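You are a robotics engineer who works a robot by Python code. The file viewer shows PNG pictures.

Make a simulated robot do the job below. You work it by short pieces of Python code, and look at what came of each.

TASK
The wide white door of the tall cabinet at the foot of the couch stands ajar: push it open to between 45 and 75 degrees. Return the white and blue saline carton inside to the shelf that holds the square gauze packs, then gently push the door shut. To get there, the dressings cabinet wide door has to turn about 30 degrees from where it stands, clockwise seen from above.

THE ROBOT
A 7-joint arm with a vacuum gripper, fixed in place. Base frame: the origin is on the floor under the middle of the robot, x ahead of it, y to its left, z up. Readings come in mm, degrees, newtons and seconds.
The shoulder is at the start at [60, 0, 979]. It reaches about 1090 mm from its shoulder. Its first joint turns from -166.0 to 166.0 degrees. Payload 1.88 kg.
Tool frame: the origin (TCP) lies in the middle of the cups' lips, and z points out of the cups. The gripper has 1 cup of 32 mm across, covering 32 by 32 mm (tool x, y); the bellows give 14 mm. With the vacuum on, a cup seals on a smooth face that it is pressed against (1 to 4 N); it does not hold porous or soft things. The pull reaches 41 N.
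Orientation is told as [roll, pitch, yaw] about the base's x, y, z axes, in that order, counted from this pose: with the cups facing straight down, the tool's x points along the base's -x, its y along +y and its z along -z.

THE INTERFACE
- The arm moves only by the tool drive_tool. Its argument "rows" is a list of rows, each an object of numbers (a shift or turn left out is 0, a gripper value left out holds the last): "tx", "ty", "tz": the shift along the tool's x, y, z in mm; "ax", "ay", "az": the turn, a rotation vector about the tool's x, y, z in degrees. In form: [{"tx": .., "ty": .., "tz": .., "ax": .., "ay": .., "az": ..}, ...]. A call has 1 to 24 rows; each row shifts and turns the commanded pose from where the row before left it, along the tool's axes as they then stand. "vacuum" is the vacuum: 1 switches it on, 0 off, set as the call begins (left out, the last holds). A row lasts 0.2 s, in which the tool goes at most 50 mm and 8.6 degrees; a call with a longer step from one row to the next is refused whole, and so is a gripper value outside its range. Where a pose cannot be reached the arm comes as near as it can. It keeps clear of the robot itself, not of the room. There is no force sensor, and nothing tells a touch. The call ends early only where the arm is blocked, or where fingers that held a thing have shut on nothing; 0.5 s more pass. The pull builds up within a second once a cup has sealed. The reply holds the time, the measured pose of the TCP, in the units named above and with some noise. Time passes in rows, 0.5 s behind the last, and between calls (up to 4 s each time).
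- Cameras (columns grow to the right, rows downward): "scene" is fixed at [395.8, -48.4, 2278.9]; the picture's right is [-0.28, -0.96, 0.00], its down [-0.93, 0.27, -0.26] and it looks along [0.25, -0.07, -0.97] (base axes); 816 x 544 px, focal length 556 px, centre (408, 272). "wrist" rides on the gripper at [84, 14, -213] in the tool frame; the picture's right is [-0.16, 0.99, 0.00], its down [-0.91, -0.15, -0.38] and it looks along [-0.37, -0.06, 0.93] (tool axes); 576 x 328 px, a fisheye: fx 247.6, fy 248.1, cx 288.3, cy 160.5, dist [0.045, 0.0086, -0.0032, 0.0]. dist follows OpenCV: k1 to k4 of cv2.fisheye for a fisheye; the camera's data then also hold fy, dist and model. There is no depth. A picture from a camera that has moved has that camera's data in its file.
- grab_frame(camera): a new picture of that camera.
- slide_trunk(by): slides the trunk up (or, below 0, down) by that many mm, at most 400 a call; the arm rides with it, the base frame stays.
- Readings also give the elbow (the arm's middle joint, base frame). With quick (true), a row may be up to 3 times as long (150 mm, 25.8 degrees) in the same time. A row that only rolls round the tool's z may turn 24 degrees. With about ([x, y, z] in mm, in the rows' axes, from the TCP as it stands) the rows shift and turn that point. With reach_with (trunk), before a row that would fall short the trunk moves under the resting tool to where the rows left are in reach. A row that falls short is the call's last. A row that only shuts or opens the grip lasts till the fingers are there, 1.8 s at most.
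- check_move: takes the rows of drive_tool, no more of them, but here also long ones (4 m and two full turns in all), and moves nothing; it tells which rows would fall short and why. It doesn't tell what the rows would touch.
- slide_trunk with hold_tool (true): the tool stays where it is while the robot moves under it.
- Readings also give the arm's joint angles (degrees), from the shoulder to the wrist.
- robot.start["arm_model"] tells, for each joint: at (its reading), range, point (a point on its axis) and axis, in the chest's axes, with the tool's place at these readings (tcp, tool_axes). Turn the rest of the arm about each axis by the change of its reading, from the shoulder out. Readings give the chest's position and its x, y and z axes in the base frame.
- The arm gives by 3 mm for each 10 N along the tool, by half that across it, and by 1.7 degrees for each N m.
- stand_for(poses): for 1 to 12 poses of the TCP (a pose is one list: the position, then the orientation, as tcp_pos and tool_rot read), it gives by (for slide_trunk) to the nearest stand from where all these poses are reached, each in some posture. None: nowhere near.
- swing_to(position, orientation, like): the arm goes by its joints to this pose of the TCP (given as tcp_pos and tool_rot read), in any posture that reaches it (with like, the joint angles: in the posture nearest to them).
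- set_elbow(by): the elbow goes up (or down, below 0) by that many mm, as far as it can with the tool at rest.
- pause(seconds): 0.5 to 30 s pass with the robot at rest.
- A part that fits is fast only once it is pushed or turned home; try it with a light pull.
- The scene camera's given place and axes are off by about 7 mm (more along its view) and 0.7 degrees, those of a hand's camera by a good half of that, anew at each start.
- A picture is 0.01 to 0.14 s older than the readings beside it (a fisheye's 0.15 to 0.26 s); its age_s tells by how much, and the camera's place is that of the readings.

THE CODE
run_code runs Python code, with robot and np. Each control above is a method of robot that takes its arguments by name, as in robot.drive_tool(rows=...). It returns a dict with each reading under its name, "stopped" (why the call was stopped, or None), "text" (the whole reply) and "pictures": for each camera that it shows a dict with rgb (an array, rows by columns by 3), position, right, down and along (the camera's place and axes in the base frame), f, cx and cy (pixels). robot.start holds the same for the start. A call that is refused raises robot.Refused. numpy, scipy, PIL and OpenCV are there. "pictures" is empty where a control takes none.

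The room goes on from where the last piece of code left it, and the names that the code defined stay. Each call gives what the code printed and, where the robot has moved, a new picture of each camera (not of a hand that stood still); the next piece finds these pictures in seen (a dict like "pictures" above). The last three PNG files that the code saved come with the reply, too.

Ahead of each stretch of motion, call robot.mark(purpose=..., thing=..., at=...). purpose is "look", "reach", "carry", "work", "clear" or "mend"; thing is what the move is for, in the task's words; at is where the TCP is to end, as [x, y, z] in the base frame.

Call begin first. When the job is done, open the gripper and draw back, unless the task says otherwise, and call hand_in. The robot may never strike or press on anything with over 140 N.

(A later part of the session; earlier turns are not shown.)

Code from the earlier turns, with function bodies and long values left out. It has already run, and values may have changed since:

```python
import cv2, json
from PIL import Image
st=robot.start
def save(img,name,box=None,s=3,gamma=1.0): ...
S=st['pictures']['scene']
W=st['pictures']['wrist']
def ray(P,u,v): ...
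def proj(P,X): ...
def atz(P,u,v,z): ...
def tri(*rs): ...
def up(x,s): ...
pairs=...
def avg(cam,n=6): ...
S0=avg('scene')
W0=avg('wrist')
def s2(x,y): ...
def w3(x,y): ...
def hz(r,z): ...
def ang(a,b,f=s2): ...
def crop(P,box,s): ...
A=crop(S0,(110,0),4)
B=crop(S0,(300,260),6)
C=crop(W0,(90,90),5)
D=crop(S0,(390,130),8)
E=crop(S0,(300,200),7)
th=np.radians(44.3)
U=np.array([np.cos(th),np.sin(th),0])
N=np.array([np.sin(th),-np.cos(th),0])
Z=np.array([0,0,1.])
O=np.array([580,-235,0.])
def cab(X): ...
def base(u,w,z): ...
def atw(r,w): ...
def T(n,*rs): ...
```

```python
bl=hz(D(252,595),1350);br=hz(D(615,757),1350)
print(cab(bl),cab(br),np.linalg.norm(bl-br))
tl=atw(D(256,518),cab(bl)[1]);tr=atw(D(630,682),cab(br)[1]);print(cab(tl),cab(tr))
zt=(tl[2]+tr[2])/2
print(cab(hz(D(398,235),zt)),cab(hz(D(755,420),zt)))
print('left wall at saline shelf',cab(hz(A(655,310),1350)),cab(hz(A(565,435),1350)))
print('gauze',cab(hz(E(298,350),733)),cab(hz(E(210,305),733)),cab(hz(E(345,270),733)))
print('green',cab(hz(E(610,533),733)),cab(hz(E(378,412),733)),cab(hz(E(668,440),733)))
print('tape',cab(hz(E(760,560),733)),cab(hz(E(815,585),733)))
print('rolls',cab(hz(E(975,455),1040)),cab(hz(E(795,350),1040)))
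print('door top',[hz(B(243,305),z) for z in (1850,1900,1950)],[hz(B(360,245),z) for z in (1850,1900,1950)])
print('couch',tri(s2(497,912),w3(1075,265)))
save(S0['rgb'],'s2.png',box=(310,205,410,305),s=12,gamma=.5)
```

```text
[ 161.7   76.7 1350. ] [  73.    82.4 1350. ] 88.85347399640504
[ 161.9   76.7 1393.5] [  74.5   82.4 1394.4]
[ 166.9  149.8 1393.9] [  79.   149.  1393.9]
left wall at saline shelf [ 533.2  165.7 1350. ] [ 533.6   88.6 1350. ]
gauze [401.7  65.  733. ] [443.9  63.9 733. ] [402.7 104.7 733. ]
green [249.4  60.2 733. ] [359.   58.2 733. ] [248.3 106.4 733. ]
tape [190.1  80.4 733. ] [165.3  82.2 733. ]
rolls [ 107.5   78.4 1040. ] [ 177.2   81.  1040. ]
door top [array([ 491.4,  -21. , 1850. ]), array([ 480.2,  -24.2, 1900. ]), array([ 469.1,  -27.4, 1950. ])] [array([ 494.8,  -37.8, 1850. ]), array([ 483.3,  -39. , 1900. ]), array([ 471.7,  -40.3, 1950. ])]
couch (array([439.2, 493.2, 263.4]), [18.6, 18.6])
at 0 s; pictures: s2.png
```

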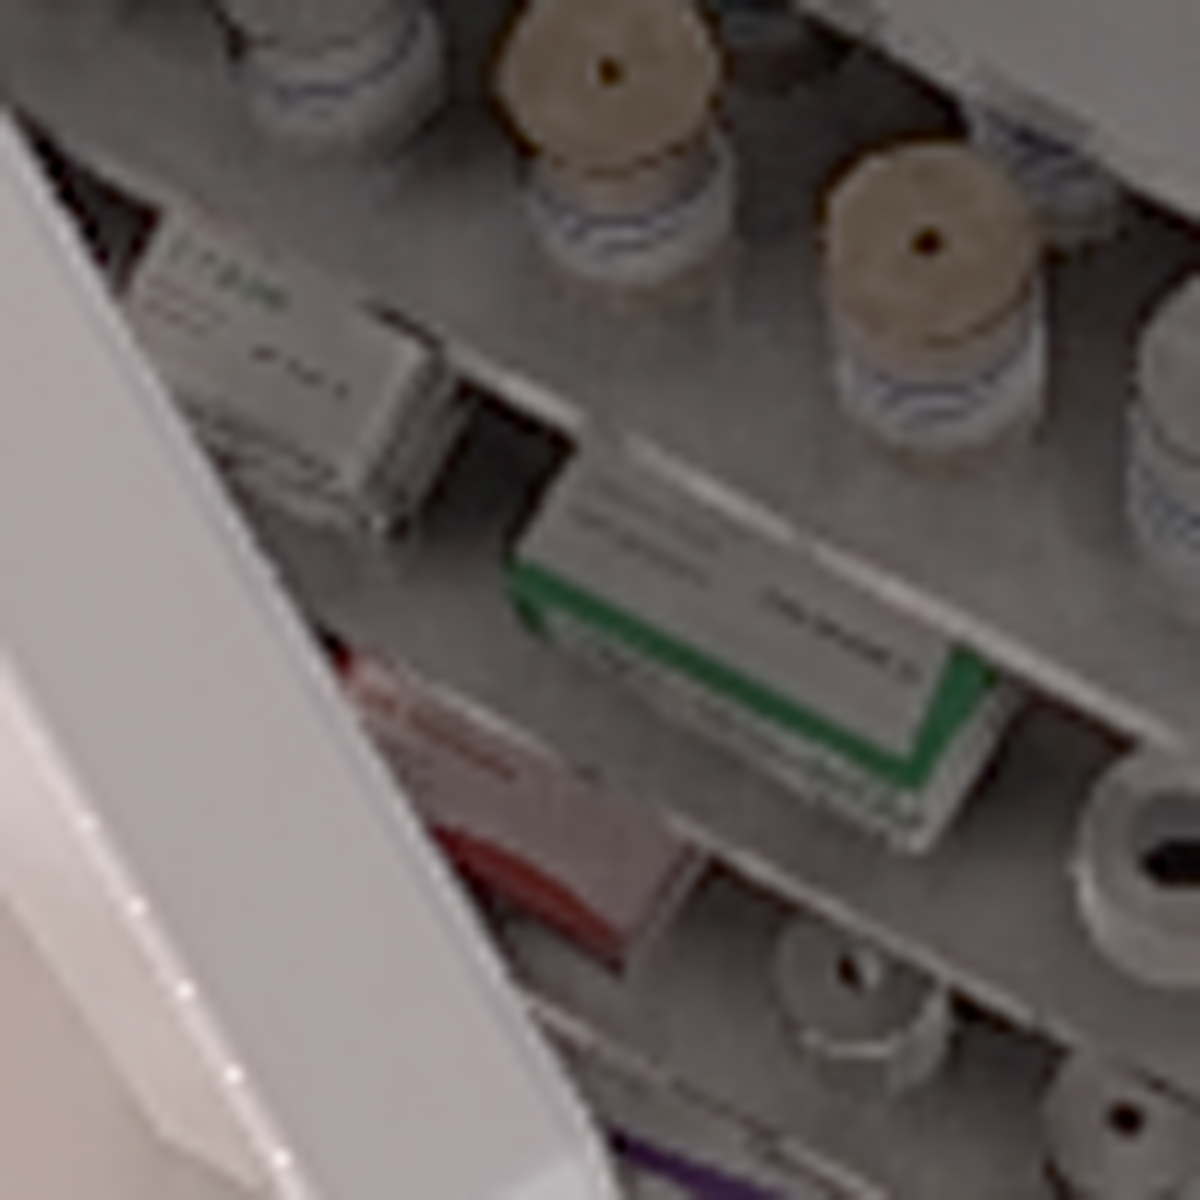

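```python
from scipy.spatial.transform import Rotation as Rot, Slerp
AM=st['arm_model'];q0=np.array(AM['at']);PT=np.array(AM['point']);AX=np.array(AM['axis']);AX/=np.linalg.norm(AX,axis=1)[:,None];RG=np.array(AM['range'])
R0=np.diag([-1.,1,-1])
def RofRPY(r): return Rot.from_euler('xyz',r,degrees=True).as_matrix()@R0
def RPYofR(R): return Rot.from_matrix(R@R0.T).as_euler('xyz',degrees=True)
def fk(q,chest=np.array([1,1,978.7])):
    R=np.eye(3);t=np.zeros(3);P=[];Ax=[]
    for i in range(7):
        P.append(R@PT[i]+t+chest);Ax.append(R@AX[i])
        Ri=Rot.from_rotvec(AX[i]*np.radians(q[i]-q0[i])).as_matrix()
        t=R@(PT[i]-Ri@PT[i])+t;R=R@Ri
    return R@np.array(AM['tcp'])+t+chest,R@np.array(AM['tool_axes']).T,np.array(P),np.array(Ax)
def ik(q,p,R,chest=np.array([1,1,978.7])):
    q=np.array(q,float)
    for it in range(60):
        pp,RR,P,Ax=fk(q,chest)
        e=np.r_[(p-pp)/300,Rot.from_matrix(R@RR.T).as_rotvec()]
        if np.linalg.norm(e)<1e-3: break
        J=np.r_[np.cross(Ax,pp-P).T/300,Ax.T]
        dq=J.T@np.linalg.solve(J@J.T+1e-3*np.eye(6),e)
        q=np.clip(q+np.clip(np.degrees(dq),-8,8),RG[:,0],RG[:,1])
    return q,np.linalg.norm(e)
def Rt(head,pitch=0,roll=0):
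    # heading, pitch down, roll 0: camera (tool x) up
    h,p=np.radians([head,pitch]);z=np.array([np.cos(h)*np.cos(p),np.sin(h)*np.cos(p),-np.sin(p)])
    x=np.array([np.cos(h)*np.sin(p),np.sin(h)*np.sin(p),np.cos(p)]);y=np.cross(z,x)
    return np.c_[x,y,z]@Rot.from_euler('z',roll,degrees=True).as_matrix()
HG=np.array([485.,0])
def doorpt(a,r,off,z):
    # r from hinge along the door, off from the outer face towards the inside
    a=np.radians(a);d=np.array([-np.cos(a),-np.sin(a)]);n=np.array([-np.sin(a),np.cos(a)])
    c=HG+r*d+off*n;return base(c[0],c[1],z)
def simkeys(keys,q=q0,n=12,chest=np.array([1,1,978.7])):
    p,R,_,_=fk(q,chest)
    for name,p1,R1 in keys:
        sl=Slerp([0,1],Rot.from_matrix([R,R1]));me=0;m6=999
        for s in np.linspace(0,1,n+1)[1:]:
            q,e=ik(q,p+(p1-p)*s,sl(s).as_matrix(),chest);me=max(me,e);m6=min(m6,abs(q[5]))
        p,R=p1,R1;P=fk(q,chest)[2]
        print(f'{name:8s}',q,'err %.3f'%me,'minJ6 %.0f'%m6,'elb',cab(P[3]).round(),'wr',cab(P[5]).round())
    return q
for roll in (0,90,180,-90):
    print('roll',roll)
    simkeys([('mid',np.array([395,-30,1280.]),Rt(30,45,180+(((roll-180)+180)%360-180)/2)),('pre',doorpt(30,420,70,1300),Rt(45,15,roll)),('open',doorpt(67,420,32,1300),Rt(8,15,roll)),('pregr',base(110,-60,1372),Rt(-42,0,roll)),('gr',base(118,80,1372),Rt(-42,0,roll)),('out',base(105,-110,1390),Rt(-45,0,roll)),('down',base(92,-110,790),Rt(-45,0,roll)),('place',base(92,75,755),Rt(-45,0,roll)),('back',base(92,-100,780),Rt(-45,0,roll)),('round',base(230,-500,1050),Rt(-45,0,roll)),('outer',doorpt(67,420,-40,1050),Rt(-50,0,roll)),('shut',doorpt(0,420,0,1050),Rt(-45,0,roll))])
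```

```text
roll 0
mid      [  43.3  -31.     5.5   98.3    6.7  110.7 -172. ] err 0.350 minJ6 97 elb [-214. -683. 1345.] wr [-199. -330. 1496.]
pre      [  53.6  -84.    95.    21.7   46.8  117.3 -172. ] err 1.742 minJ6 111 elb [-190. -650. 1187.] wr [-214. -478. 1530.]
open     [ -48.3  -56.9   61.3   76.9  -73.9   54.2 -132.4] err 1.940 minJ6 27 elb [-318. -523. 1282.] wr [  53. -549. 1379.]
pregr    [ -15.2  -45.8   66.4   62.8 -104.3   67.4 -116.2] err 0.000 minJ6 56 elb [-238. -548. 1289.] wr [  90. -365. 1372.]
gr       [   0.7  -27.4   62.5   49.3  -96.3   48.4 -111.2] err 0.001 minJ6 48 elb [-168. -492. 1295.] wr [  98. -225. 1372.]
out      [ -23.9  -46.1   64.5   62.9 -110.1   81.9 -122.9] err 0.000 minJ6 51 elb [-247. -546. 1292.] wr [ 101. -416. 1390.]
down     [ -23.    -8.    95.    76.8 -142.6  101.3  -46.4] err 0.001 minJ6 81 elb [ -46. -468. 1147.] wr [  88. -416.  790.]
place    [   1.2   13.5   89.5   53.2 -159.    86.9  -42.4] err 0.001 minJ6 87 elb [ -45. -367. 1089.] wr [  88. -231.  755.]
back     [ -21.3   -5.2   95.    74.7 -144.2  101.   -45.5] err 0.001 minJ6 88 elb [ -41. -461. 1138.] wr [  88. -406.  780.]
round    [ -76.7    0.9   54.8   72.8 -132.5  152.  -110.5] err 0.000 minJ6 103 elb [ -47. -632. 1257.] wr [ 226. -806. 1050.]
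outer    [ -61.    19.    48.3   52.7 -131.9  138.4 -111.1] err 0.001 minJ6 138 elb [  44. -606. 1207.] wr [ 381. -707. 1050.]
shut     [  -4.3  -35.    72.5   94.2 -139.6   71.6  -60.3] err 0.000 minJ6 72 elb [-178. -506. 1275.] wr [  61. -306. 1050.]
roll 90
mid      [  43.4  -28.5    0.5  101.1    6.9  110.5 -147.3] err 0.001 minJ6 102 elb [-213. -683. 1347.] wr [-199. -329. 1496.]
pre      [  46.1  -49.    95.     7.8   36.7  119.5 -172. ] err 0.468 minJ6 104 elb [-207. -511. 1219.] wr [-209. -225. 1477.]
open     [-48.3 -71.7  90.3  52.4 -68.6  61.2 -55.9] err 0.372 minJ6 41 elb [-294. -525. 1217.] wr [  53. -549. 1379.]
pregr    [-15.2 -56.3  92.8  36.9 -98.6  69.  -38.5] err 0.000 minJ6 63 elb [-220. -538. 1225.] wr [  90. -365. 1372.]
gr       [  0.7 -33.   84.   24.8 -87.6  50.3 -34.3] err 0.001 minJ6 50 elb [-157. -481. 1240.] wr [  98. -225. 1372.]
out      [ -23.9  -56.5   90.9   36.9 -106.8   83.   -43.8] err 0.000 minJ6 52 elb [-226. -538. 1230.] wr [ 101. -416. 1390.]
down     [ -23.    -8.    95.    76.8 -142.6  101.3   43.6] err 0.001 minJ6 81 elb [ -46. -468. 1147.] wr [  88. -416.  790.]
place    [   1.2   13.4   89.5   53.2 -159.    86.9   47.6] err 0.001 minJ6 87 elb [ -45. -367. 1089.] wr [  88. -231.  755.]
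back     [ -21.3   -5.3   95.    74.7 -144.2  101.    44.5] err 0.001 minJ6 88 elb [ -41. -461. 1138.] wr [  88. -406.  780.]
round    [ -76.7    0.9   54.8   72.8 -132.5  152.   -20.5] err 0.000 minJ6 102 elb [ -47. -632. 1257.] wr [ 226. -806. 1050.]
outer    [ -61.    19.    48.3   52.7 -131.9  138.4  -21.1] err 0.001 minJ6 138 elb [  44. -606. 1207.] wr [ 381. -707. 1050.]
shut     [  -4.3  -35.    72.5   94.2 -139.6   71.6   29.7] err 0.000 minJ6 72 elb [-178. -506. 1275.] wr [  61. -306. 1050.]
roll 180
mid      [  43.4  -29.2    1.9  100.3    6.8  110.6 -102.2] err 0.001 minJ6 107 elb [-213. -683. 1347.] wr [-199. -329. 1496.]
pre      [  46.   -10.9   10.4   95.3   39.9  109.1 -130.1] err 0.000 minJ6 108 elb [-207. -530. 1373.] wr [-209. -146. 1379.]
open     [-48.3 -24.3   1.2 115.8 -83.   48.4  64.1] err 0.001 minJ6 19 elb [-330. -522. 1358.] wr [  53. -549. 1379.]
pregr    [ -15.2  -14.     3.8  106.4 -112.4   67.4   78.9] err 0.000 minJ6 51 elb [-246. -552. 1374.] wr [  90. -365. 1372.]
gr       [   0.7   -0.6    3.5   93.3 -109.7   48.5   86.6] err 0.001 minJ6 48 elb [-174. -497. 1374.] wr [  98. -225. 1372.]
out      [ -23.9  -14.9    2.4  105.8 -114.7   81.6   70.3] err 0.000 minJ6 51 elb [-259. -550. 1373.] wr [ 101. -416. 1390.]
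down     [ -23.    27.2   46.3  108.7 -147.9  110.7  146.1] err 0.000 minJ6 82 elb [  65. -425. 1174.] wr [  88. -416.  790.]
place    [   1.2   29.7   58.2   79.3 -164.    97.   141.6] err 0.025 minJ6 97 elb [   2. -319. 1119.] wr [  88. -231.  755.]
back     [ -21.3   17.2   64.1   95.6 -148.1  107.8  142.7] err 0.002 minJ6 98 elb [  33. -429. 1160.] wr [  88. -406.  780.]
round    [ -76.7   13.8   29.6   91.  -125.7  146.6   79.9] err 0.000 minJ6 108 elb [ -28. -645. 1289.] wr [ 226. -806. 1050.]
outer    [ -61.    29.2   24.1   72.3 -128.8  136.3   76. ] err 0.001 minJ6 136 elb [  60. -611. 1240.] wr [ 381. -707. 1050.]
shut     [  -4.3  -13.1   41.6  113.7 -146.4   78.5  127.2] err 0.000 minJ6 78 elb [-143. -477. 1328.] wr [  61. -306. 1050.]
roll -90
mid      [ 43.4 -29.8   3.1  99.6   6.8 110.6 -57.2] err 0.000 minJ6 110 elb [-213. -683. 1346.] wr [-199. -329. 1496.]
pre      [ 46.  -10.9  10.4  95.3  39.9 109.1 -40.1] err 0.000 minJ6 109 elb [-207. -530. 1373.] wr [-209. -146. 1379.]
open     [-48.3 -24.3   1.2 115.8 -83.   48.4 154.1] err 0.001 minJ6 19 elb [-330. -522. 1358.] wr [  53. -549. 1379.]
pregr    [ -15.2  -14.     3.8  106.4 -112.4   67.4  168.9] err 0.000 minJ6 51 elb [-246. -552. 1374.] wr [  90. -365. 1372.]
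gr       [   0.7  -12.7   28.2   77.5 -106.1   48.2  172. ] err 0.013 minJ6 48 elb [-173. -497. 1353.] wr [  98. -225. 1372.]
out      [ -23.9  -27.8   27.6   90.6 -113.5   81.5  157.1] err 0.000 minJ6 50 elb [-257. -550. 1353.] wr [ 101. -416. 1390.]
down     [ -23.7  -25.7   95.    71.3 -137.5   98.1  172. ] err 0.773 minJ6 82 elb [-101. -491. 1191.] wr [ 155. -395.  921.]
place    [  -0.5    2.2   95.    37.6 -149.    81.1  172. ] err 0.899 minJ6 81 elb [ -63. -393. 1113.] wr [ 153. -186.  871.]
back     [ -22.1  -22.2   95.    68.7 -138.8   97.6  172. ] err 0.891 minJ6 83 elb [ -90. -483. 1184.] wr [ 159. -382.  909.]
round    [ -76.7   -8.2   74.1   56.5 -140.4  157.9  148. ] err 0.723 minJ6 100 elb [ -65. -621. 1221.] wr [ 226. -806. 1050.]
outer    [ -61.    13.3   66.4   34.2 -135.4  140.4  151.1] err 0.001 minJ6 140 elb [  30. -602. 1169.] wr [ 381. -707. 1050.]
shut     [  -5.   -63.2   95.    74.9 -127.7   65.7  172. ] err 0.515 minJ6 66 elb [-237. -556. 1216.] wr [  55. -317. 1144.]
at 0 s; pictures: none, as the robot has not moved
```

```python
from scipy.interpolate import CubicSpline, PchipInterpolator
from scipy.spatial.transform import RotationSpline
def now(n=4):
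    L=[robot.grab_frame(camera='wrist') for i in range(n)]
    if 'tcp_pos' not in L[0]: L=[last]
    p=np.mean([r['tcp_pos'] for r in L],0);R=Rot.from_matrix([RofRPY(r['tool_rot']) for r in L]).mean().as_matrix()
    return p,R,np.array(L[-1]['joint angles']),np.array(L[-1]['chest position'])
def timed(Ps,Rs,v=42,w=7.5,acc=2.,dec=2.5):
    dl=np.maximum(np.linalg.norm(np.diff(Ps,axis=0),axis=1)/v,np.degrees((Rs[:-1].inv()*Rs[1:]).magnitude())/w)+1e-9
    c=np.r_[0,np.cumsum(dl)];n=int(np.ceil(c[-1]+(acc+dec)/2))
    t=np.linspace(0,n,n*50+1);vel=np.minimum(1,np.minimum(t/acc,(n-t)/dec));s=np.r_[0,np.cumsum((vel[1:]+vel[:-1])/2)];s=np.clip(s[::50]/s[-1]*c[-1],0,c[-1])
    sl=Slerp(c,Rs)
    return [(np.array([np.interp(x,c,Ps[:,i]) for i in range(3)]),sl(x).as_matrix()) for x in s]
def spline(keys,mono=False,**kw):
    P=np.array([k[0] for k in keys]);R=Rot.from_matrix([k[1] for k in keys])
    d=np.maximum(np.linalg.norm(np.diff(P,axis=0),axis=1)/45,np.degrees((R[:-1].inv()*R[1:]).magnitude())/8);t=np.r_[0,np.cumsum(d)]
    tt=np.linspace(0,t[-1],300)
    if mono:
        Ps=np.array([base(*x) for x in PchipInterpolator(t,cab(P))(tt)]);Rs=Slerp(t,R)(tt)
    else: Ps=CubicSpline(t,P,bc_type='natural')(tt);Rs=RotationSpline(t,R)(tt)
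    return timed(Ps,Rs,**kw)
def torows(path,**ex):
    rows=[]
    for (p,R),(p1,R1) in zip(path[:-1],path[1:]):
        t=R.T@(p1-p);a=Rot.from_matrix(R.T@R1).as_rotvec(degrees=True)
        rows.append(dict(zip(['tx','ty','tz','ax','ay','az'],[round(float(x),3) for x in np.r_[t,a]])))
    rows[0].update(ex);return rows
SPH={'cup':([0,0,-6],17),'stem1':([0,0,-40],14),'stem2':([0,0,-70],16),'stem3':([0,-5,-110],26),'body':([0,0,-180],45),'body2':([0,0,-230],55),'cam':([84,14,-218],35),'wrist':([0,0,-306],95)}
def doordist(X,a):
    c=cab(X)[:2]-HG;a=np.radians(a);r=c@[-np.cos(a),-np.sin(a)];o=c@[-np.sin(a),np.cos(a)]
    return np.hypot(max(0,r-485,-r),max(0,o-18,-o))
def review(path,a,q,chest,verbose=True):
    aa=np.broadcast_to(a,len(path))
    for (p,R),a in zip(path,aa):
        q,e=ik(q,p,R,chest)
        dd={k:doordist(p+R@np.array(c,float),a)-r for k,(c,r) in SPH.items()};dc={k:-cab(p+R@np.array(c,float))[1]-r for k,(c,r) in SPH.items() if k in('body','cam','wrist')}
        el=fk(q,chest)[2][3];dd['elbow']=doordist(el,a)-100
        k=min(dd,key=dd.get);k2=min(dc,key=dc.get)
        if verbose: print(p.round(),q.round(),'e%.3f'%e,'door',k,round(dd[k]),'cab',k2,round(dc[k2]))
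    return q
last=st
p,R,q,ch=now();print(p,RPYofR(R),robot.grab_frame(camera='wrist')['text'])
ZD=1290
path1=spline([(p,R),(np.array([372,0,1283.]),Rt(22,64,180)),(np.array([425,-95,1288.]),Rt(42,38,180)),(doorpt(30,425,55,ZD),Rt(50,25,180))])
q1=review(path1,30,q,ch)
aa=np.linspace(26.8,66,200)
path2=timed(np.array([doorpt(a,425,31,ZD) for a in aa]),Rot.from_matrix([Rt(50-(a-26.8)*1.03,25,180) for a in aa]),v=22,w=4,acc=4,dec=7)
path2[0]=path1[-1]
print();q2=review(path2,[max(30,np.degrees(np.arctan2(*(HG-cab(x[0])[:2])[::-1]))+4.17) for x in path2],q1,ch)
print(robot.check_move(rows=torows(path1+path2[3::3]))['text'])
```

```text
[ 357.5  133.7 1279.7] [ 0.2  0.  -0.2] taken
[ 358.  134. 1280.] [-24.  -2.  -7.  72. -69. 158. -45.] e0.000 door wrist 84 cab wrist 324
[ 358.  127. 1280.] [-23.  -4.  -6.  73. -66. 154. -43.] e0.000 door wrist 81 cab wrist 322
[ 361.  105. 1280.] [-20.  -8.  -5.  77. -58. 145. -42.] e0.001 door wrist 75 cab wrist 318
[ 364.   77. 1281.] [-14. -14.  -4.  81. -50. 134. -45.] e0.000 door wrist 76 cab wrist 310
[ 367.   48. 1282.] [ -6. -19.  -3.  85. -41. 125. -51.] e0.000 door wrist 85 cab wrist 298
[ 370.   18. 1282.] [  6. -23.  -3.  89. -30. 118. -63.] e0.000 door cup 78 cab wrist 282
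[ 373.  -12. 1283.] [ 22. -25.  -2.  92. -19. 115. -79.] e0.000 door cup 69 cab wrist 260
[ 378.  -42. 1284.] [ 37. -24.  -1.  93.  -9. 118. -97.] e0.000 door cup 69 cab wrist 232
[ 385.  -67. 1286.] [  48.  -22.   -0.   94.   -2.  122. -113.] e0.000 door cup 70 cab wrist 199
[ 399.  -87. 1287.] [  53.  -19.    1.   93.    3.  125. -124.] e0.001 door cup 69 cab wrist 163
[ 424.  -95. 1288.] [  54.  -15.    3.   92.    8.  126. -130.] e0.000 door cup 59 cab wrist 124
[ 463.  -85. 1289.] [  51.  -12.    4.   92.   16.  122. -130.] e0.000 door cup 39 cab wrist 88
[ 499.  -69. 1290.] [  46.   -9.    5.   91.   23.  117. -129.] e0.000 door cup 30 cab wrist 62
[ 521.  -58. 1290.] [  44.   -8.    6.   90.   26.  114. -128.] e0.000 door cup 25 cab wrist 47
[ 529.  -55. 1290.] [  43.   -7.    6.   90.   28.  113. -128.] e0.000 door cup 23 cab wrist 42

[ 529.  -55. 1290.] [  43.   -7.    6.   90.   28.  113. -128.] e0.000 door cup 23 cab wrist 42
[ 530.  -51. 1290.] [  42.   -8.    6.   90.   28.  112. -127.] e0.000 door cup 20 cab wrist 46
[ 527.  -44. 1290.] [  42.  -10.    7.   92.   29.  110. -125.] e0.001 door cup 12 cab wrist 59
[ 523.  -31. 1290.] [  41.  -13.    7.   95.   31.  107. -122.] e0.000 door cup -1 cab wrist 80
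[ 517.  -13. 1290.] [  39.  -17.    7.   99.   33.  101. -117.] e0.000 door cup -1 cab wrist 109
[ 512.    8. 1290.] [  36.  -21.    7.  102.   36.   94. -111.] e0.000 door cup -1 cab wrist 142
[ 508.   29. 1290.] [  32.  -25.    7.  106.   37.   87. -104.] e0.000 door cup -1 cab wrist 175
[ 504.   51. 1290.] [ 27. -29.   6. 108.  38.  79. -95.] e0.000 door cup -1 cab wrist 207
[ 502.   72. 1290.] [ 20. -32.   6. 111.  37.  70. -85.] e0.001 door cup -1 cab wrist 238
[ 501.   94. 1290.] [ 12. -34.   5. 112.  34.  59. -73.] e0.000 door cup -1 cab wrist 268
[ 501.  115. 1290.] [  2. -35.   4. 114.  26.  49. -57.] e0.000 door cup -1 cab wrist 298
[ 502.  137. 1290.] [ -8. -35.   3. 115.  13.  41. -36.] e0.000 door cup -1 cab wrist 326
[ 504.  158. 1290.] [-19. -34.   2. 115.  -8.  37. -12.] e0.000 door cup -1 cab wrist 353
[ 508.  178. 1290.] [-28. -32.   2. 114. -27.  38.   9.] e0.000 door cup -1 cab body 375
[ 511.  195. 1290.] [-34. -31.   3. 112. -41.  41.  23.] e0.000 door cup -1 cab body 391
[ 514.  208. 1290.] [-38. -29.   4. 110. -50.  45.  32.] e0.000 door cup -1 cab body 403
[ 517.  219. 1290.] [-42. -28.   5. 109. -56.  48.  37.] e0.000 door cup -1 cab body 412
[ 519.  226. 1290.] [-43. -26.   5. 108. -60.  50.  40.] e0.000 door cup -1 cab body 418
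[ 520.  231. 1290.] [-45. -26.   5. 107. -61.  51.  41.] e0.001 door cup -1 cab body 422
[ 521.  232. 1290.] [-45. -25.   5. 107. -62.  52.  42.] e0.000 door cup -1 cab body 423
would fall short: row 7, 8, 9, 10, 11, 12, 13, 14, 15, 16, 17 (row 7: the arm would meet the robot's body; short by 12.0 mm and 3.0 degrees; another posture of the arm reaches the last pose; with reach_with the robot looks for a place from which the rows are in reach)
at 0 s; pictures: scene, wrist
```

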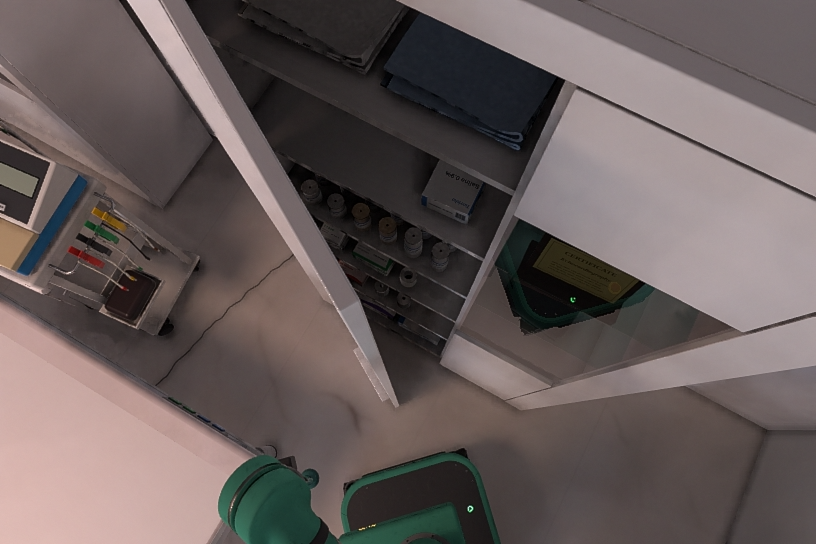

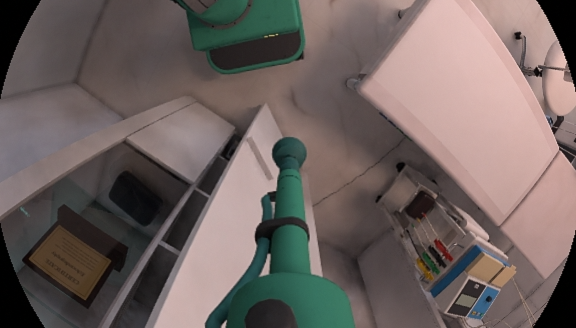

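```python
def mk(ZD,h0=45,pit=22):
    zz=lambda f:1280+(ZD-1280)*f
    path1=spline([(p,R),(np.array([385,0,zz(.5)]),Rt(20,64,180)),(np.array([430,-95,zz(.85)]),Rt(40,36,180)),(doorpt(30,425,55,ZD),Rt(h0,pit,180))])
    aa=np.linspace(26.8,66,200)
    path2=timed(np.array([doorpt(a,427,31,ZD) for a in aa]),Rot.from_matrix([Rt(h0-(a-26.8)/39.2*(h0-8),pit,180) for a in aa]),v=22,w=4,acc=4,dec=7)
    path2[0]=path1[-1]
    return path1,path2
for ZD in (1250,1200,1150,1100):
    a,b=mk(ZD);print(ZD,len(a),len(b),robot.check_move(rows=torows(a+b[3::2]))['text'])
print(robot.grab_frame(camera='wrist').keys())
```

```text
1250 15 20 would fall short: row 7, 8, 9, 10, 11, 12, 16 (row 7: the arm would meet the robot's body; short by 11.0 mm and 3.0 degrees; another posture of the arm reaches the last pose; with reach_with the robot looks for a place from which the rows are in reach)
1200 15 20 would fall short: row 7, 8, 9, 10, 11, 12, 13, 14, 17, 18, 19, 20, 21, 22, 23 (row 7: the arm would meet the robot's body; short by 11.0 mm and 3.0 degrees; another posture of the arm reaches the last pose; with reach_with the robot looks for a place from which the rows are in reach)
1150 15 20 would fall short: row 7, 8, 9, 10, 11, 12, 13, 14, 16, 17, 18, 19, 20, 21, 22, 23 (row 7: the arm would meet the robot's body; short by 12.0 mm and 3.0 degrees; another posture of the arm reaches the last pose; with reach_with the robot looks for a place from which the rows are in reach)
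1100 15 20 would fall short: row 7, 8, 9, 10, 11, 12, 13, 14, 16, 17, 18, 19, 20, 21, 22, 23 (row 7: the arm would meet the robot's body; short by 12.0 mm and 3.0 degrees; another posture of the arm reaches the last pose; with reach_with the robot looks for a place from which the rows are in reach)
dict_keys(['stopped', 'text', 'taken', 'pictures'])
at 0 s; pictures: scene, wrist
```

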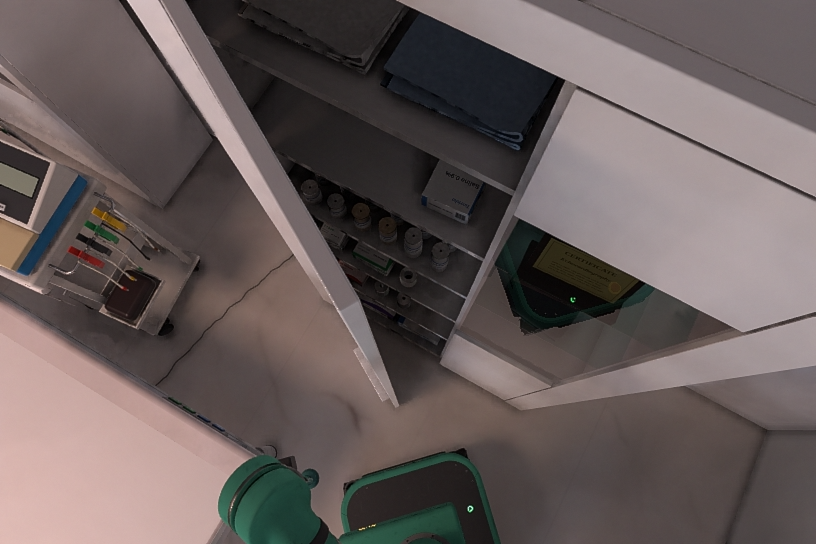

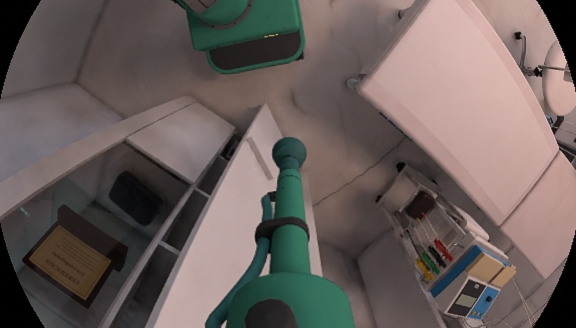

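```python
def chk(path,short=True):
    t=robot.check_move(rows=torows(path))['text'];return t[:230] if short else t
Rz=lambda a:Rot.from_euler('z',a,degrees=True).as_matrix()
sh=np.array([61,0,0.])
print('J1 right',chk([(sh+Rz(-a)@(p-sh),Rz(-a)@R) for a in np.arange(0,121,5)]))
print('J1 left',chk([(sh+Rz(a)@(p-sh),Rz(a)@R) for a in np.arange(0,121,5)]))
print('roll-',chk([(p,R@Rz(-a)) for a in np.arange(0,121,5)]))
print('roll+',chk([(p,R@Rz(a)) for a in np.arange(0,201,10)]))
d=(p-sh)*[1,1,0];r0=np.linalg.norm(d);d/=r0;print(r0)
for j in (0,25,50,70):
  for dz in (0,-150):
    pre=[(sh+Rz(-a*j)@(p-sh)+Z*dz*a,Rz(-a*j)@Rot.from_rotvec(np.cross(d,Z)*np.radians(50*a)).as_matrix()@R) for a in np.linspace(0,1,5)]
    pre=[(pp+Z*306+RR[:,2]*306,RR) for pp,RR in pre]
    print('in',j,dz,chk(pre+[(pre[-1][0]-Rz(-j)@d*s,pre[-1][1]) for s in np.arange(10,201,10)]))
```

```text
J1 right every row is in reach
J1 left would fall short: row 12, 13, 14, 15, 16, 17, 18, 19, 20, 21, 22, 23, 24 (row 12: the arm would meet the robot's body; short by 13.0 mm and 2.0 degrees; no clear posture reaches the last pose from here; it does with the tool turne
roll- every row is in reach
roll+ every row is in reach
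325.2505803223109
in 0 0 every row is in reach
in 0 -150 would fall short: row 21, 22, 23, 24 (row 21: the arm would meet the robot's body; short by 9.0 mm and 0.0 degrees; the last pose is in reach with the trunk moved by -250.0 mm; with reach_with the robot looks for a place from whic
in 25 0 every row is in reach
in 25 -150 would fall short: row 20, 21, 22, 23, 24 (row 20: the arm would meet the robot's body; short by 9.0 mm and 0.0 degrees; the last pose is in reach with the trunk moved by -200.0 mm; with reach_with the robot looks for a place from 
in 50 0 every row is in reach
in 50 -150 would fall short: row 22, 23, 24 (row 22: the arm would meet the robot's body; short by 13.0 mm and 0.0 degrees; the last pose is in reach with the trunk moved by -250.0 mm; with reach_with the robot looks for a place from which t
in 70 0 would fall short: row 18, 19, 20, 21, 22, 23, 24 (row 18: the arm would meet the robot's body; short by 5.0 mm and 0.0 degrees; the last pose is in reach with the trunk moved by -100.0 mm; with reach_with the robot looks for a pla
in 70 -150 would fall short: row 12, 13, 14, 15, 16, 17, 18, 19, 20, 21, 22, 23, 24 (row 12: the arm would meet the robot's body; short by 10.0 mm and 0.0 degrees; the last pose is in reach with the trunk moved by -250.0 mm; with reach_with
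at 0 s; pictures: scene, wrist
```

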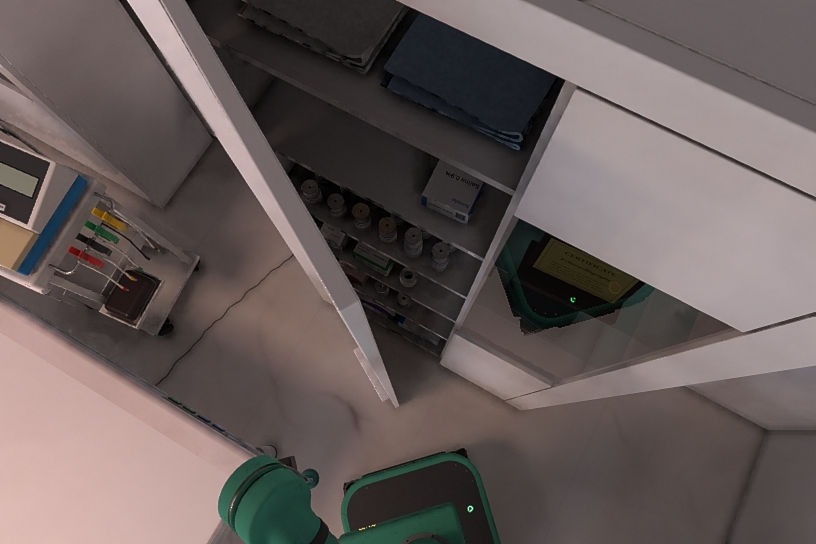

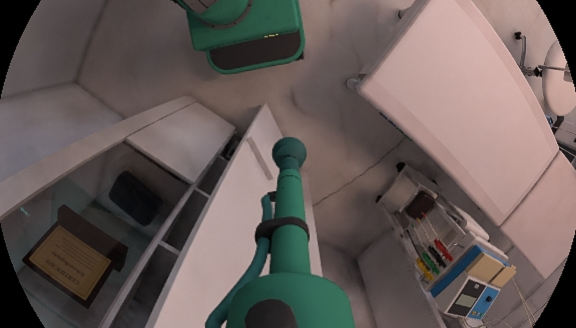

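```python
def mk(ZD=1290,h0=47,pit=28):
    zz=lambda f:1280+(ZD-1280)*f
    path1=spline([(p,R),(np.array([378,15,zz(.3)]),Rt(15,74,180)),(np.array([392,-80,zz(.6)]),Rt(32,60,180)),(np.array([448,-103,zz(.8)]),Rt(42,45,180)),(doorpt(30,425,55,ZD),Rt(h0,pit,180))])
    aa=np.linspace(26.8,66,200)
    path2=timed(np.array([doorpt(a,427,31,ZD) for a in aa]),Rot.from_matrix([Rt(h0-(a-26.8)/39.2*(h0-8),pit,180) for a in aa]),v=22,w=4,acc=4,dec=7)
    path2[0]=path1[-1]
    return path1,path2
path1,path2=mk();print(len(path1),len(path2),chk(path1+path2[3::2],False))
q1=review(path1,30,q,ch)
K=path1[::2]+[path1[-1]]+path2[6::4]+[path2[-1]]
rl=80
K2=[(base(110,-60,1372),Rt(-42,0,rl)),(base(118,80,1372),Rt(-42,0,rl)),(base(105,-110,1390),Rt(-45,0,rl)),(base(92,-110,790),Rt(-45,0,rl)),(base(92,75,755),Rt(-45,0,rl)),(base(92,-100,780),Rt(-45,0,rl)),(base(230,-480,1050),Rt(-25,20,rl)),(base(330,-485,1050),Rt(-35,20,rl)),(doorpt(67,430,-40,1050),Rt(-50,15,rl)),(doorpt(0,430,0,1050),Rt(-45,0,rl))]
print(len(K)-1,chk(K+K2,False))
```

```text
14 20 every row is in reach
[ 358.  134. 1280.] [-24.  -2.  -7.  72. -69. 158. -45.] e0.000 door wrist 84 cab wrist 324
[ 360.  123. 1280.] [-23.  -4.  -6.  73. -66. 154. -44.] e0.000 door wrist 78 cab wrist 319
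[ 366.   93. 1281.] [-18.  -8.  -5.  76. -59. 145. -45.] e0.001 door wrist 64 cab wrist 306
[ 373.   52. 1282.] [ -9. -13.  -4.  80. -50. 134. -51.] e0.001 door wrist 57 cab wrist 287
[ 378.   13. 1283.] [  2. -17.  -4.  84. -40. 126. -61.] e0.000 door wrist 67 cab wrist 265
[ 380.  -24. 1284.] [ 16. -18.  -4.  86. -30. 123. -76.] e0.000 door cup 62 cab wrist 239
[ 384.  -56. 1285.] [ 29. -18.  -3.  87. -21. 123. -93.] e0.000 door cup 67 cab wrist 210
[ 393.  -82. 1286.] [  39.  -16.   -3.   87.  -14.  125. -107.] e0.000 door cup 70 cab wrist 176
[ 412.  -99. 1287.] [  45.  -13.   -1.   86.   -7.  125. -117.] e0.000 door cup 69 cab wrist 142
[ 438. -105. 1288.] [  48.  -10.   -0.   86.    0.  124. -122.] e0.000 door cup 61 cab wrist 109
[ 470.  -95. 1289.] [  47.   -9.    2.   87.    9.  120. -123.] e0.000 door cup 48 cab wrist 85
[ 502.  -74. 1289.] [  44.   -9.    4.   89.   19.  115. -122.] e0.000 door cup 35 cab wrist 69
[ 522.  -60. 1290.] [  42.   -9.    5.   90.   25.  111. -122.] e0.000 door cup 26 cab wrist 60
[ 529.  -55. 1290.] [  42.   -8.    5.   90.   27.  110. -122.] e0.001 door cup 23 cab wrist 57
12 every row is in reach
at 0 s; pictures: scene, wrist
```

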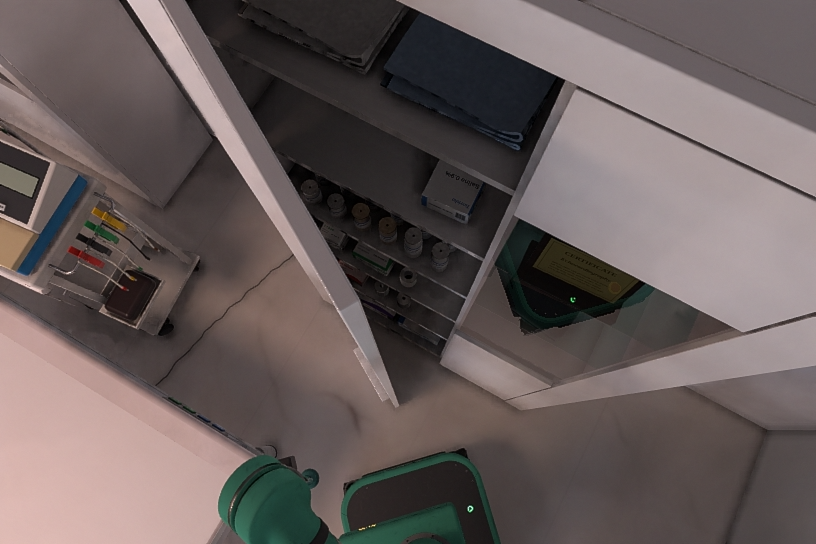

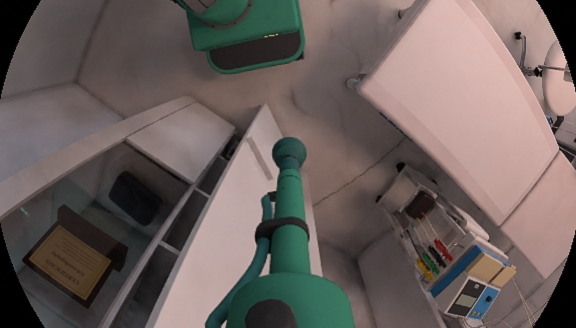

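```python
def go(path,purpose,thing,**ex):
    global last
    robot.mark(purpose=purpose,thing=thing,at=[round(float(x),1) for x in path[-1][0]])
    last=robot.drive_tool(rows=torows(path),**ex)
    print(last['text']);print('aim',path[-1][0],RPYofR(path[-1][1]),'cab',cab(last['tcp_pos']))
def now(): return np.array(last['tcp_pos']),RofRPY(last['tool_rot']),np.array(last['joint angles']),np.array(last['chest position'])
go(path1,'reach','wide white door')
```

```text
t: 3.5
tcp_pos: [529.3, -53.8, 1290.0]
tool_rot: [-0.6, -62.0, 47.7]
joint angles: [41.4, -8.6, 5.9, 89.8, 26.6, 109.6, -122.4]
elbow: [64.1, 1.3, 1373.5]
joints allow a turn about the tool's z of: [290.0, -50.0]
trunk travel left (down, up): [-422.0, 168.0]
chest position: [0.9, 0.6, 978.7]
chest axes: [[1.0, 0.0, 0.0001], [0.0, 1.0, -0.0001], [-0.0001, 0.0001, 1.0]]
aim [ 528.9  -54.5 1290. ] [ -0. -62.  47.] cab [  90.3 -165.1 1290. ]
at 3 s; pictures: scene, wrist
```

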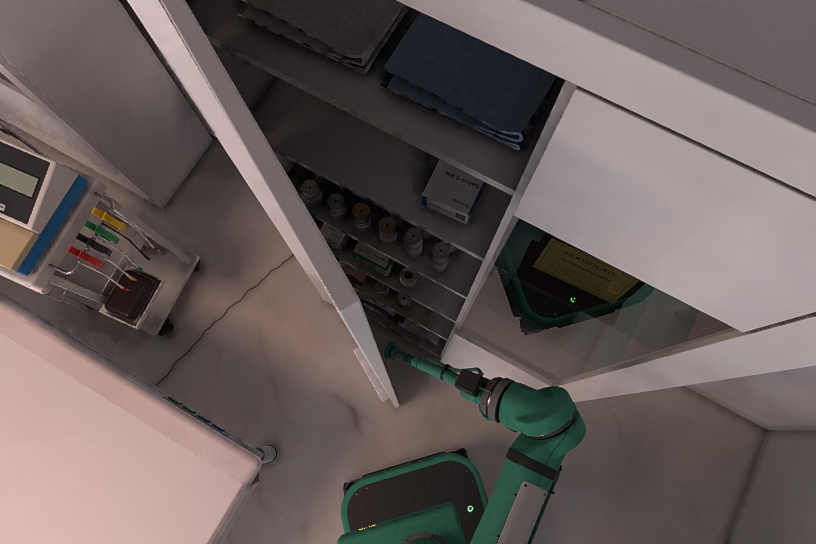

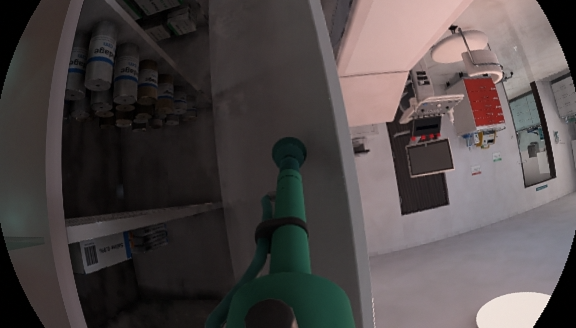

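```python
W1=avg('wrist');S1=avg('scene');r1=last
def overlay(P,name,lines,box=None,s=3,gamma=.5,rot=0):
    a=P['rgb'];box=box or (0,0,a.shape[1],a.shape[0])
    a=a[box[1]:box[3],box[0]:box[2]];a=(255*(a/255.)**gamma).astype(np.uint8);a=cv2.resize(a,None,fx=s,fy=s,interpolation=cv2.INTER_CUBIC)
    for X,Y in lines:
        uv=(proj(P,np.linspace(X,Y,40))-box[:2]+.5)*s-.5
        cv2.polylines(a,[np.clip(uv,-9000,9000).round().astype(np.int32)],False,(255,0,0),1)
    Image.fromarray(np.rot90(a,rot)).save(name)
def model(a):
    L=[(base(18,41,z),base(533,41,z)) for z in (1644,1350,1040,733,398)]
    L+=[(doorpt(a,483,o,60),doorpt(a,483,o,1950)) for o in (0,18)]+[(base(18,18,60),base(18,18,1900)),(base(485,18,60),base(485,18,1900))]
    return L
overlay(W1,'w.png',model(30));save(W1['rgb'],'w2.png',box=(50,0,250,100),s=7,gamma=.4);save(W1['rgb'],'w3.png',box=(50,190,210,300),s=8,gamma=.4)
print('couch',tri(ray(S1,262,460),w3(1075,265)))
```

```text
couch (array([412.6, 424.5, 445.2]), [1.2, 1.2])
at 3 s; pictures: w.png, w2.png, w3.png
```

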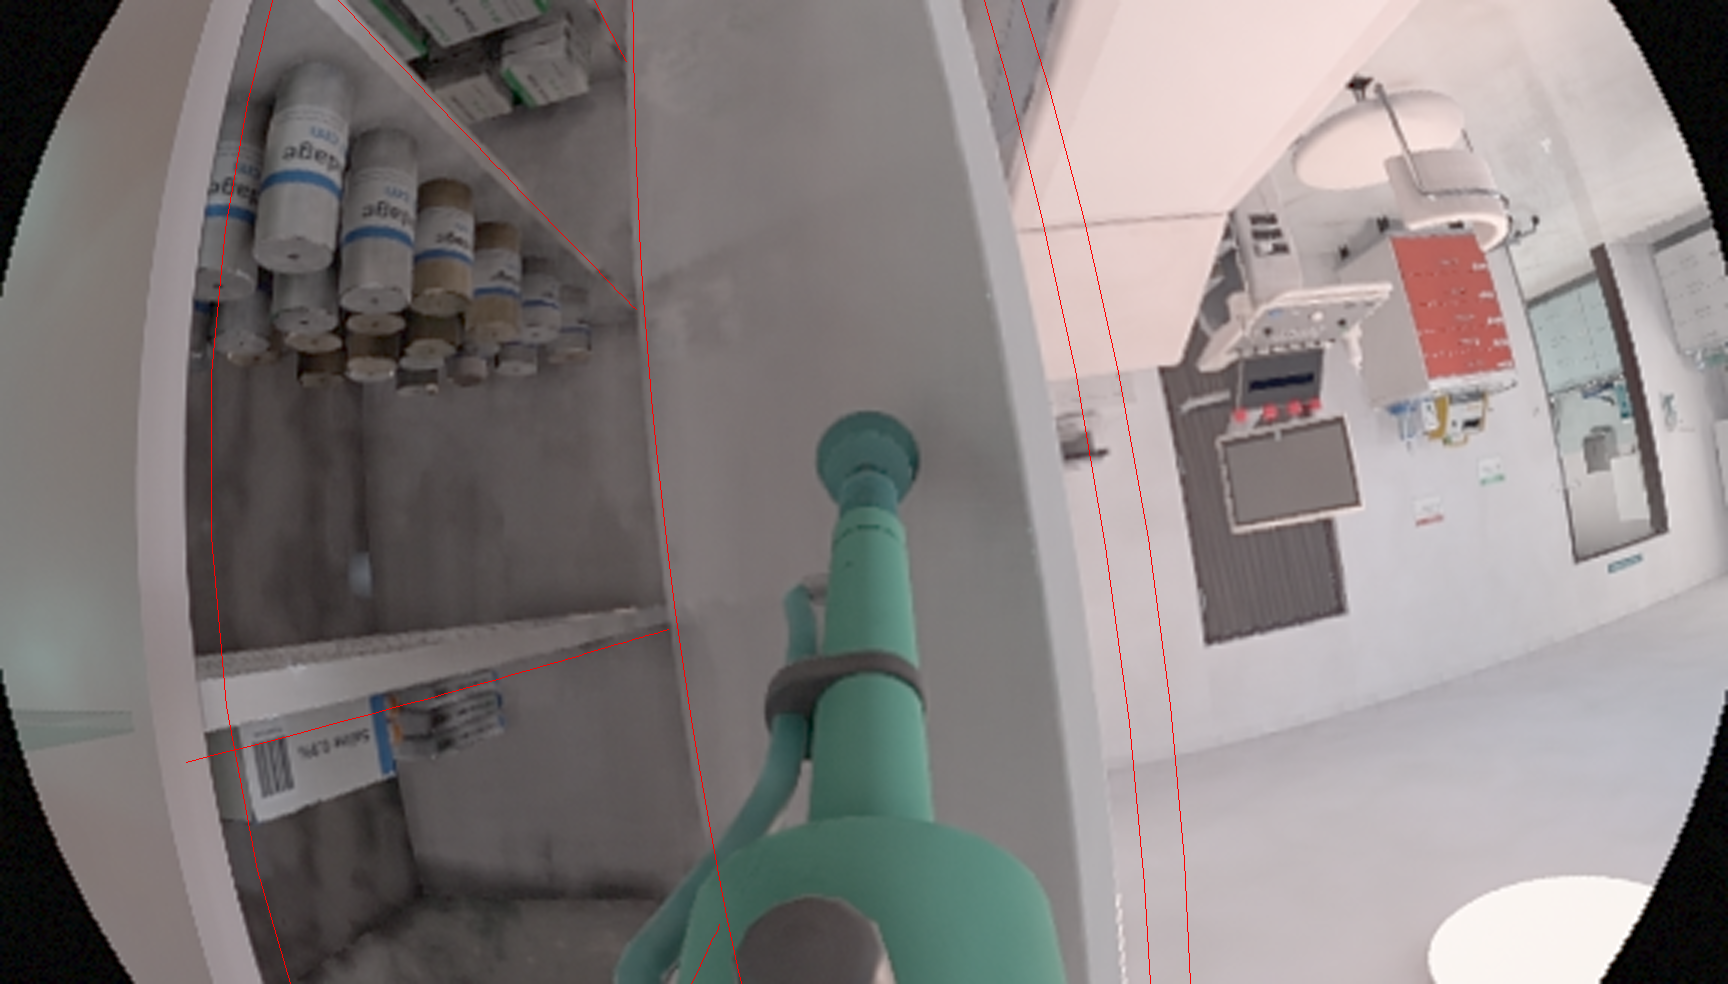

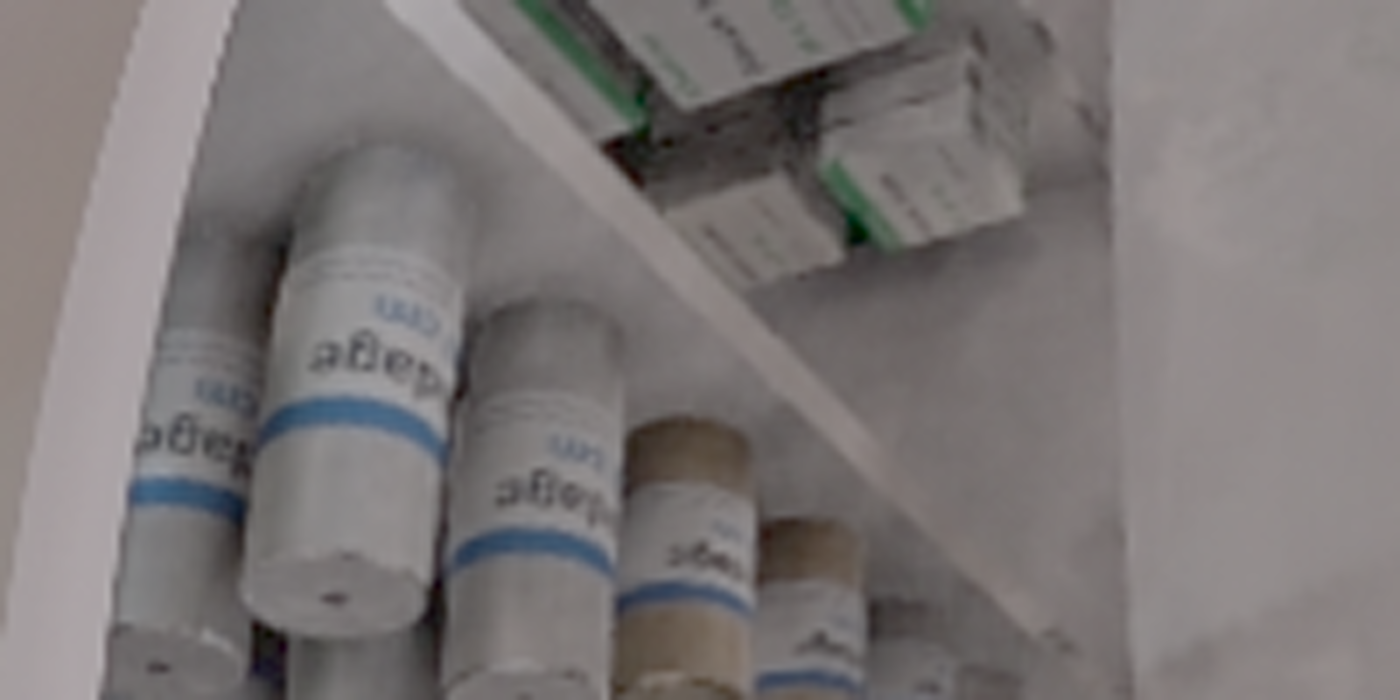

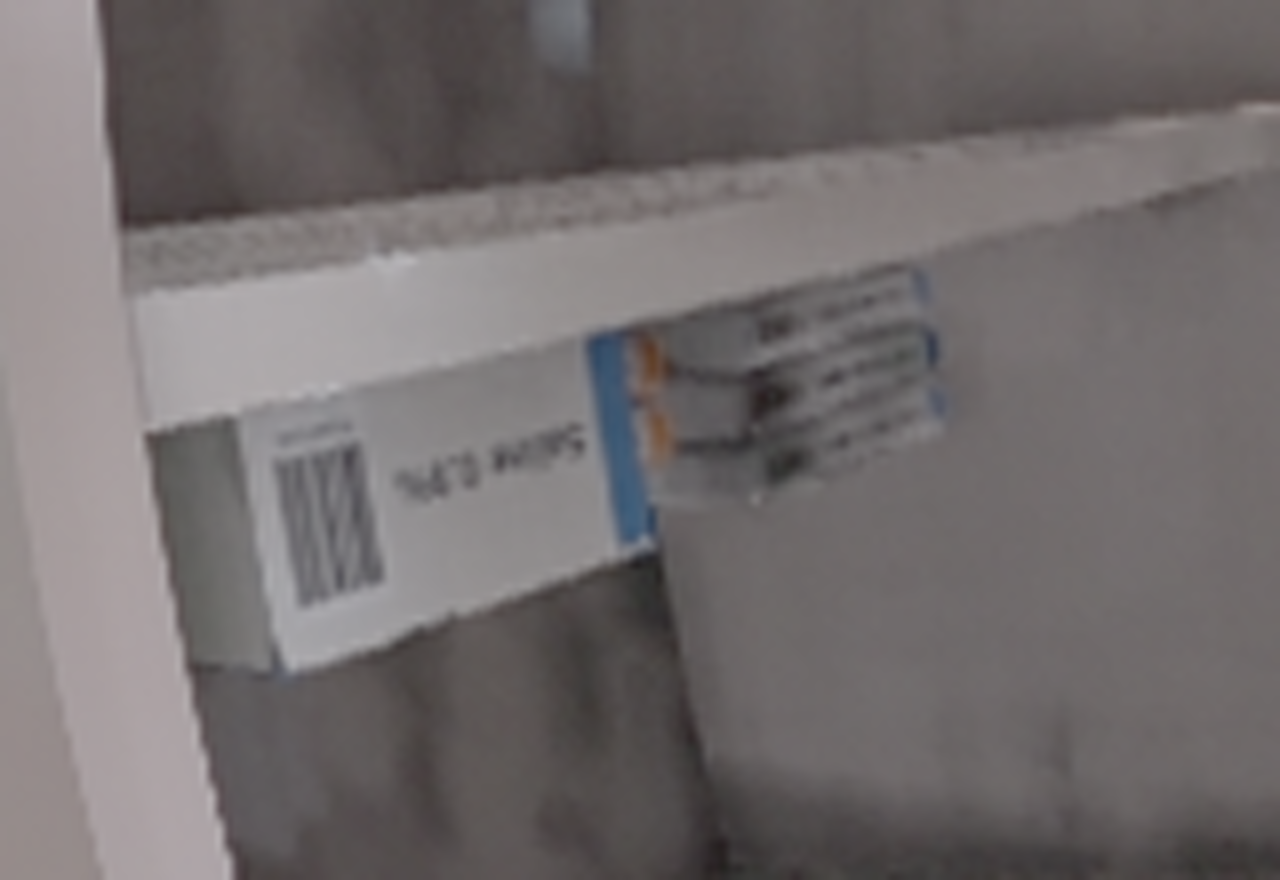

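```python
def vline(name,*rs):
    A_=[];b=[]
    for o,d in rs:
        n=np.array([-d[1],d[0]])/np.hypot(d[0],d[1]);A_.append(n);b.append(n@o[:2])
    x=np.linalg.lstsq(np.array(A_),np.array(b),rcond=None)[0];print(name,x,cab([*x,0])[:2],np.array(A_)@x-b);return x
F=crop(W1,(0,0),3);G=crop(W1,(50,190),8)
vline('outer',F(1048,400),C(340,1130),B(243,305))
vline('inner',F(1013,400),C(300,1130),B(360,245))
vline('outer w',F(1048,400),C(340,1130))
vline('inner w',F(1013,400),C(300,1130))
vline('divider L',F(186,450),C(100,1185),D(752,1030))
vline('divider L w',F(186,450),C(100,1185))
print(cab(doorpt(30,483,0,0)),cab(doorpt(30,483,18,0)))
T('carton tr',G(283,677),D(630,682));T('carton tl',G(655,550),D(256,518))
T('roll',F(293,256),E(986,355));T('roll2',F(374,299),E(796,250))
print(proj(S1,last['tcp_pos']))
save(S1['rgb'],'s.png',box=(370,330,450,390),s=10,gamma=.5)
```

```text
outer [477.4 -25.9] [  72.6 -221.3] [ 0.7  0.5 -0.8]
inner [480.8 -39.6] [  65.5 -209.1] [ 0.3  0.3 -0.3]
outer w [477.6 -26.8] [  72.1 -220.5] [-0.  0.]
inner w [480.9 -40. ] [  65.2 -208.8] [-0.  0.]
divider L [ 615.6 -243.9] [19.3 31.3] [-0.4 -1.9  2.2]
divider L w [ 618.  -243.9] [21.  32.9] [-0.  0.]
[  66.7 -241.5    0. ] [  57.7 -225.9    0. ]
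carton tr [ 693.4 -242.  1387.1] cab [  76.3   84.2 1387.1] [1.5, 1.5]
carton tl [ 751.4 -176.5 1388.3] cab [ 163.5   77.8 1388.3] [1.1, 1.1]
roll [ 712.9 -213.2 1149.5] cab [ 110.3   77.3 1149.5] [0.5, 0.5]
roll2 [ 762.1 -168.  1147.6] cab [ 177.1   79.2 1147.6] [0.2, 0.2]
[[389.7 345.8]]
at 3 s; pictures: s.png
```

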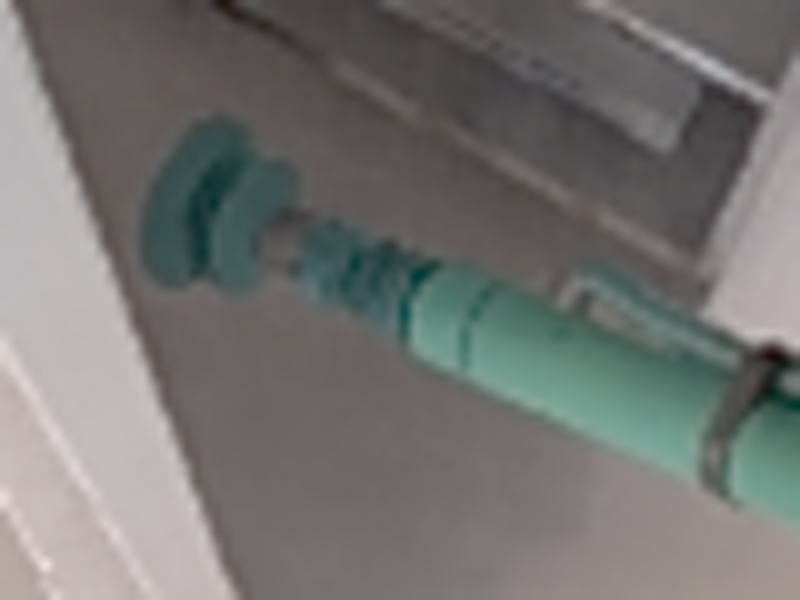

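```python
HG=np.array([487.,17]);p,R,q,ch=now()
aa=np.linspace(28.4,65,200);f=(aa-aa[0])/(aa[-1]-aa[0])
path2=timed(np.array([doorpt(a,435-8*x,28.5,1290) for a,x in zip(aa,f)]),Rot.from_matrix([Rt(47-39*x,28,180) for x in f]),v=20,w=4,acc=5,dec=8)
path2[0]=path1[-1]
print(len(path2),path2[1][0],p,chk(path2))
go(path2,'work','wide white door')
```

```text
22 [ 529.3  -51.8 1290. ] [ 529.3  -53.8 1290. ] every row is in reach
t: 6.5
tcp_pos: [509.5, 74.6, 1289.9]
tool_rot: [-0.4, -61.9, 28.9]
joint angles: [14.4, -31.6, 5.7, 108.2, 29.9, 64.0, -73.2]
elbow: [-89.4, 37.9, 1344.4]
joints allow a turn about the tool's z of: [240.0, -90.0]
trunk travel left (down, up): [-422.0, 168.0]
chest position: [0.6, 0.9, 978.7]
chest axes: [[1.0, 0.0001, 0.0004], [-0.0001, 1.0, -0.0004], [-0.0004, 0.0004, 1.0]]
stopped in row 11: the arm was blocked; the commanded pose is now the measured one
aim [ 530.9  217.2 1290. ] [ -0. -62.   8.] cab [ 165.8 -270.8 1289.9]
at 6 s; pictures: scene, wrist
```

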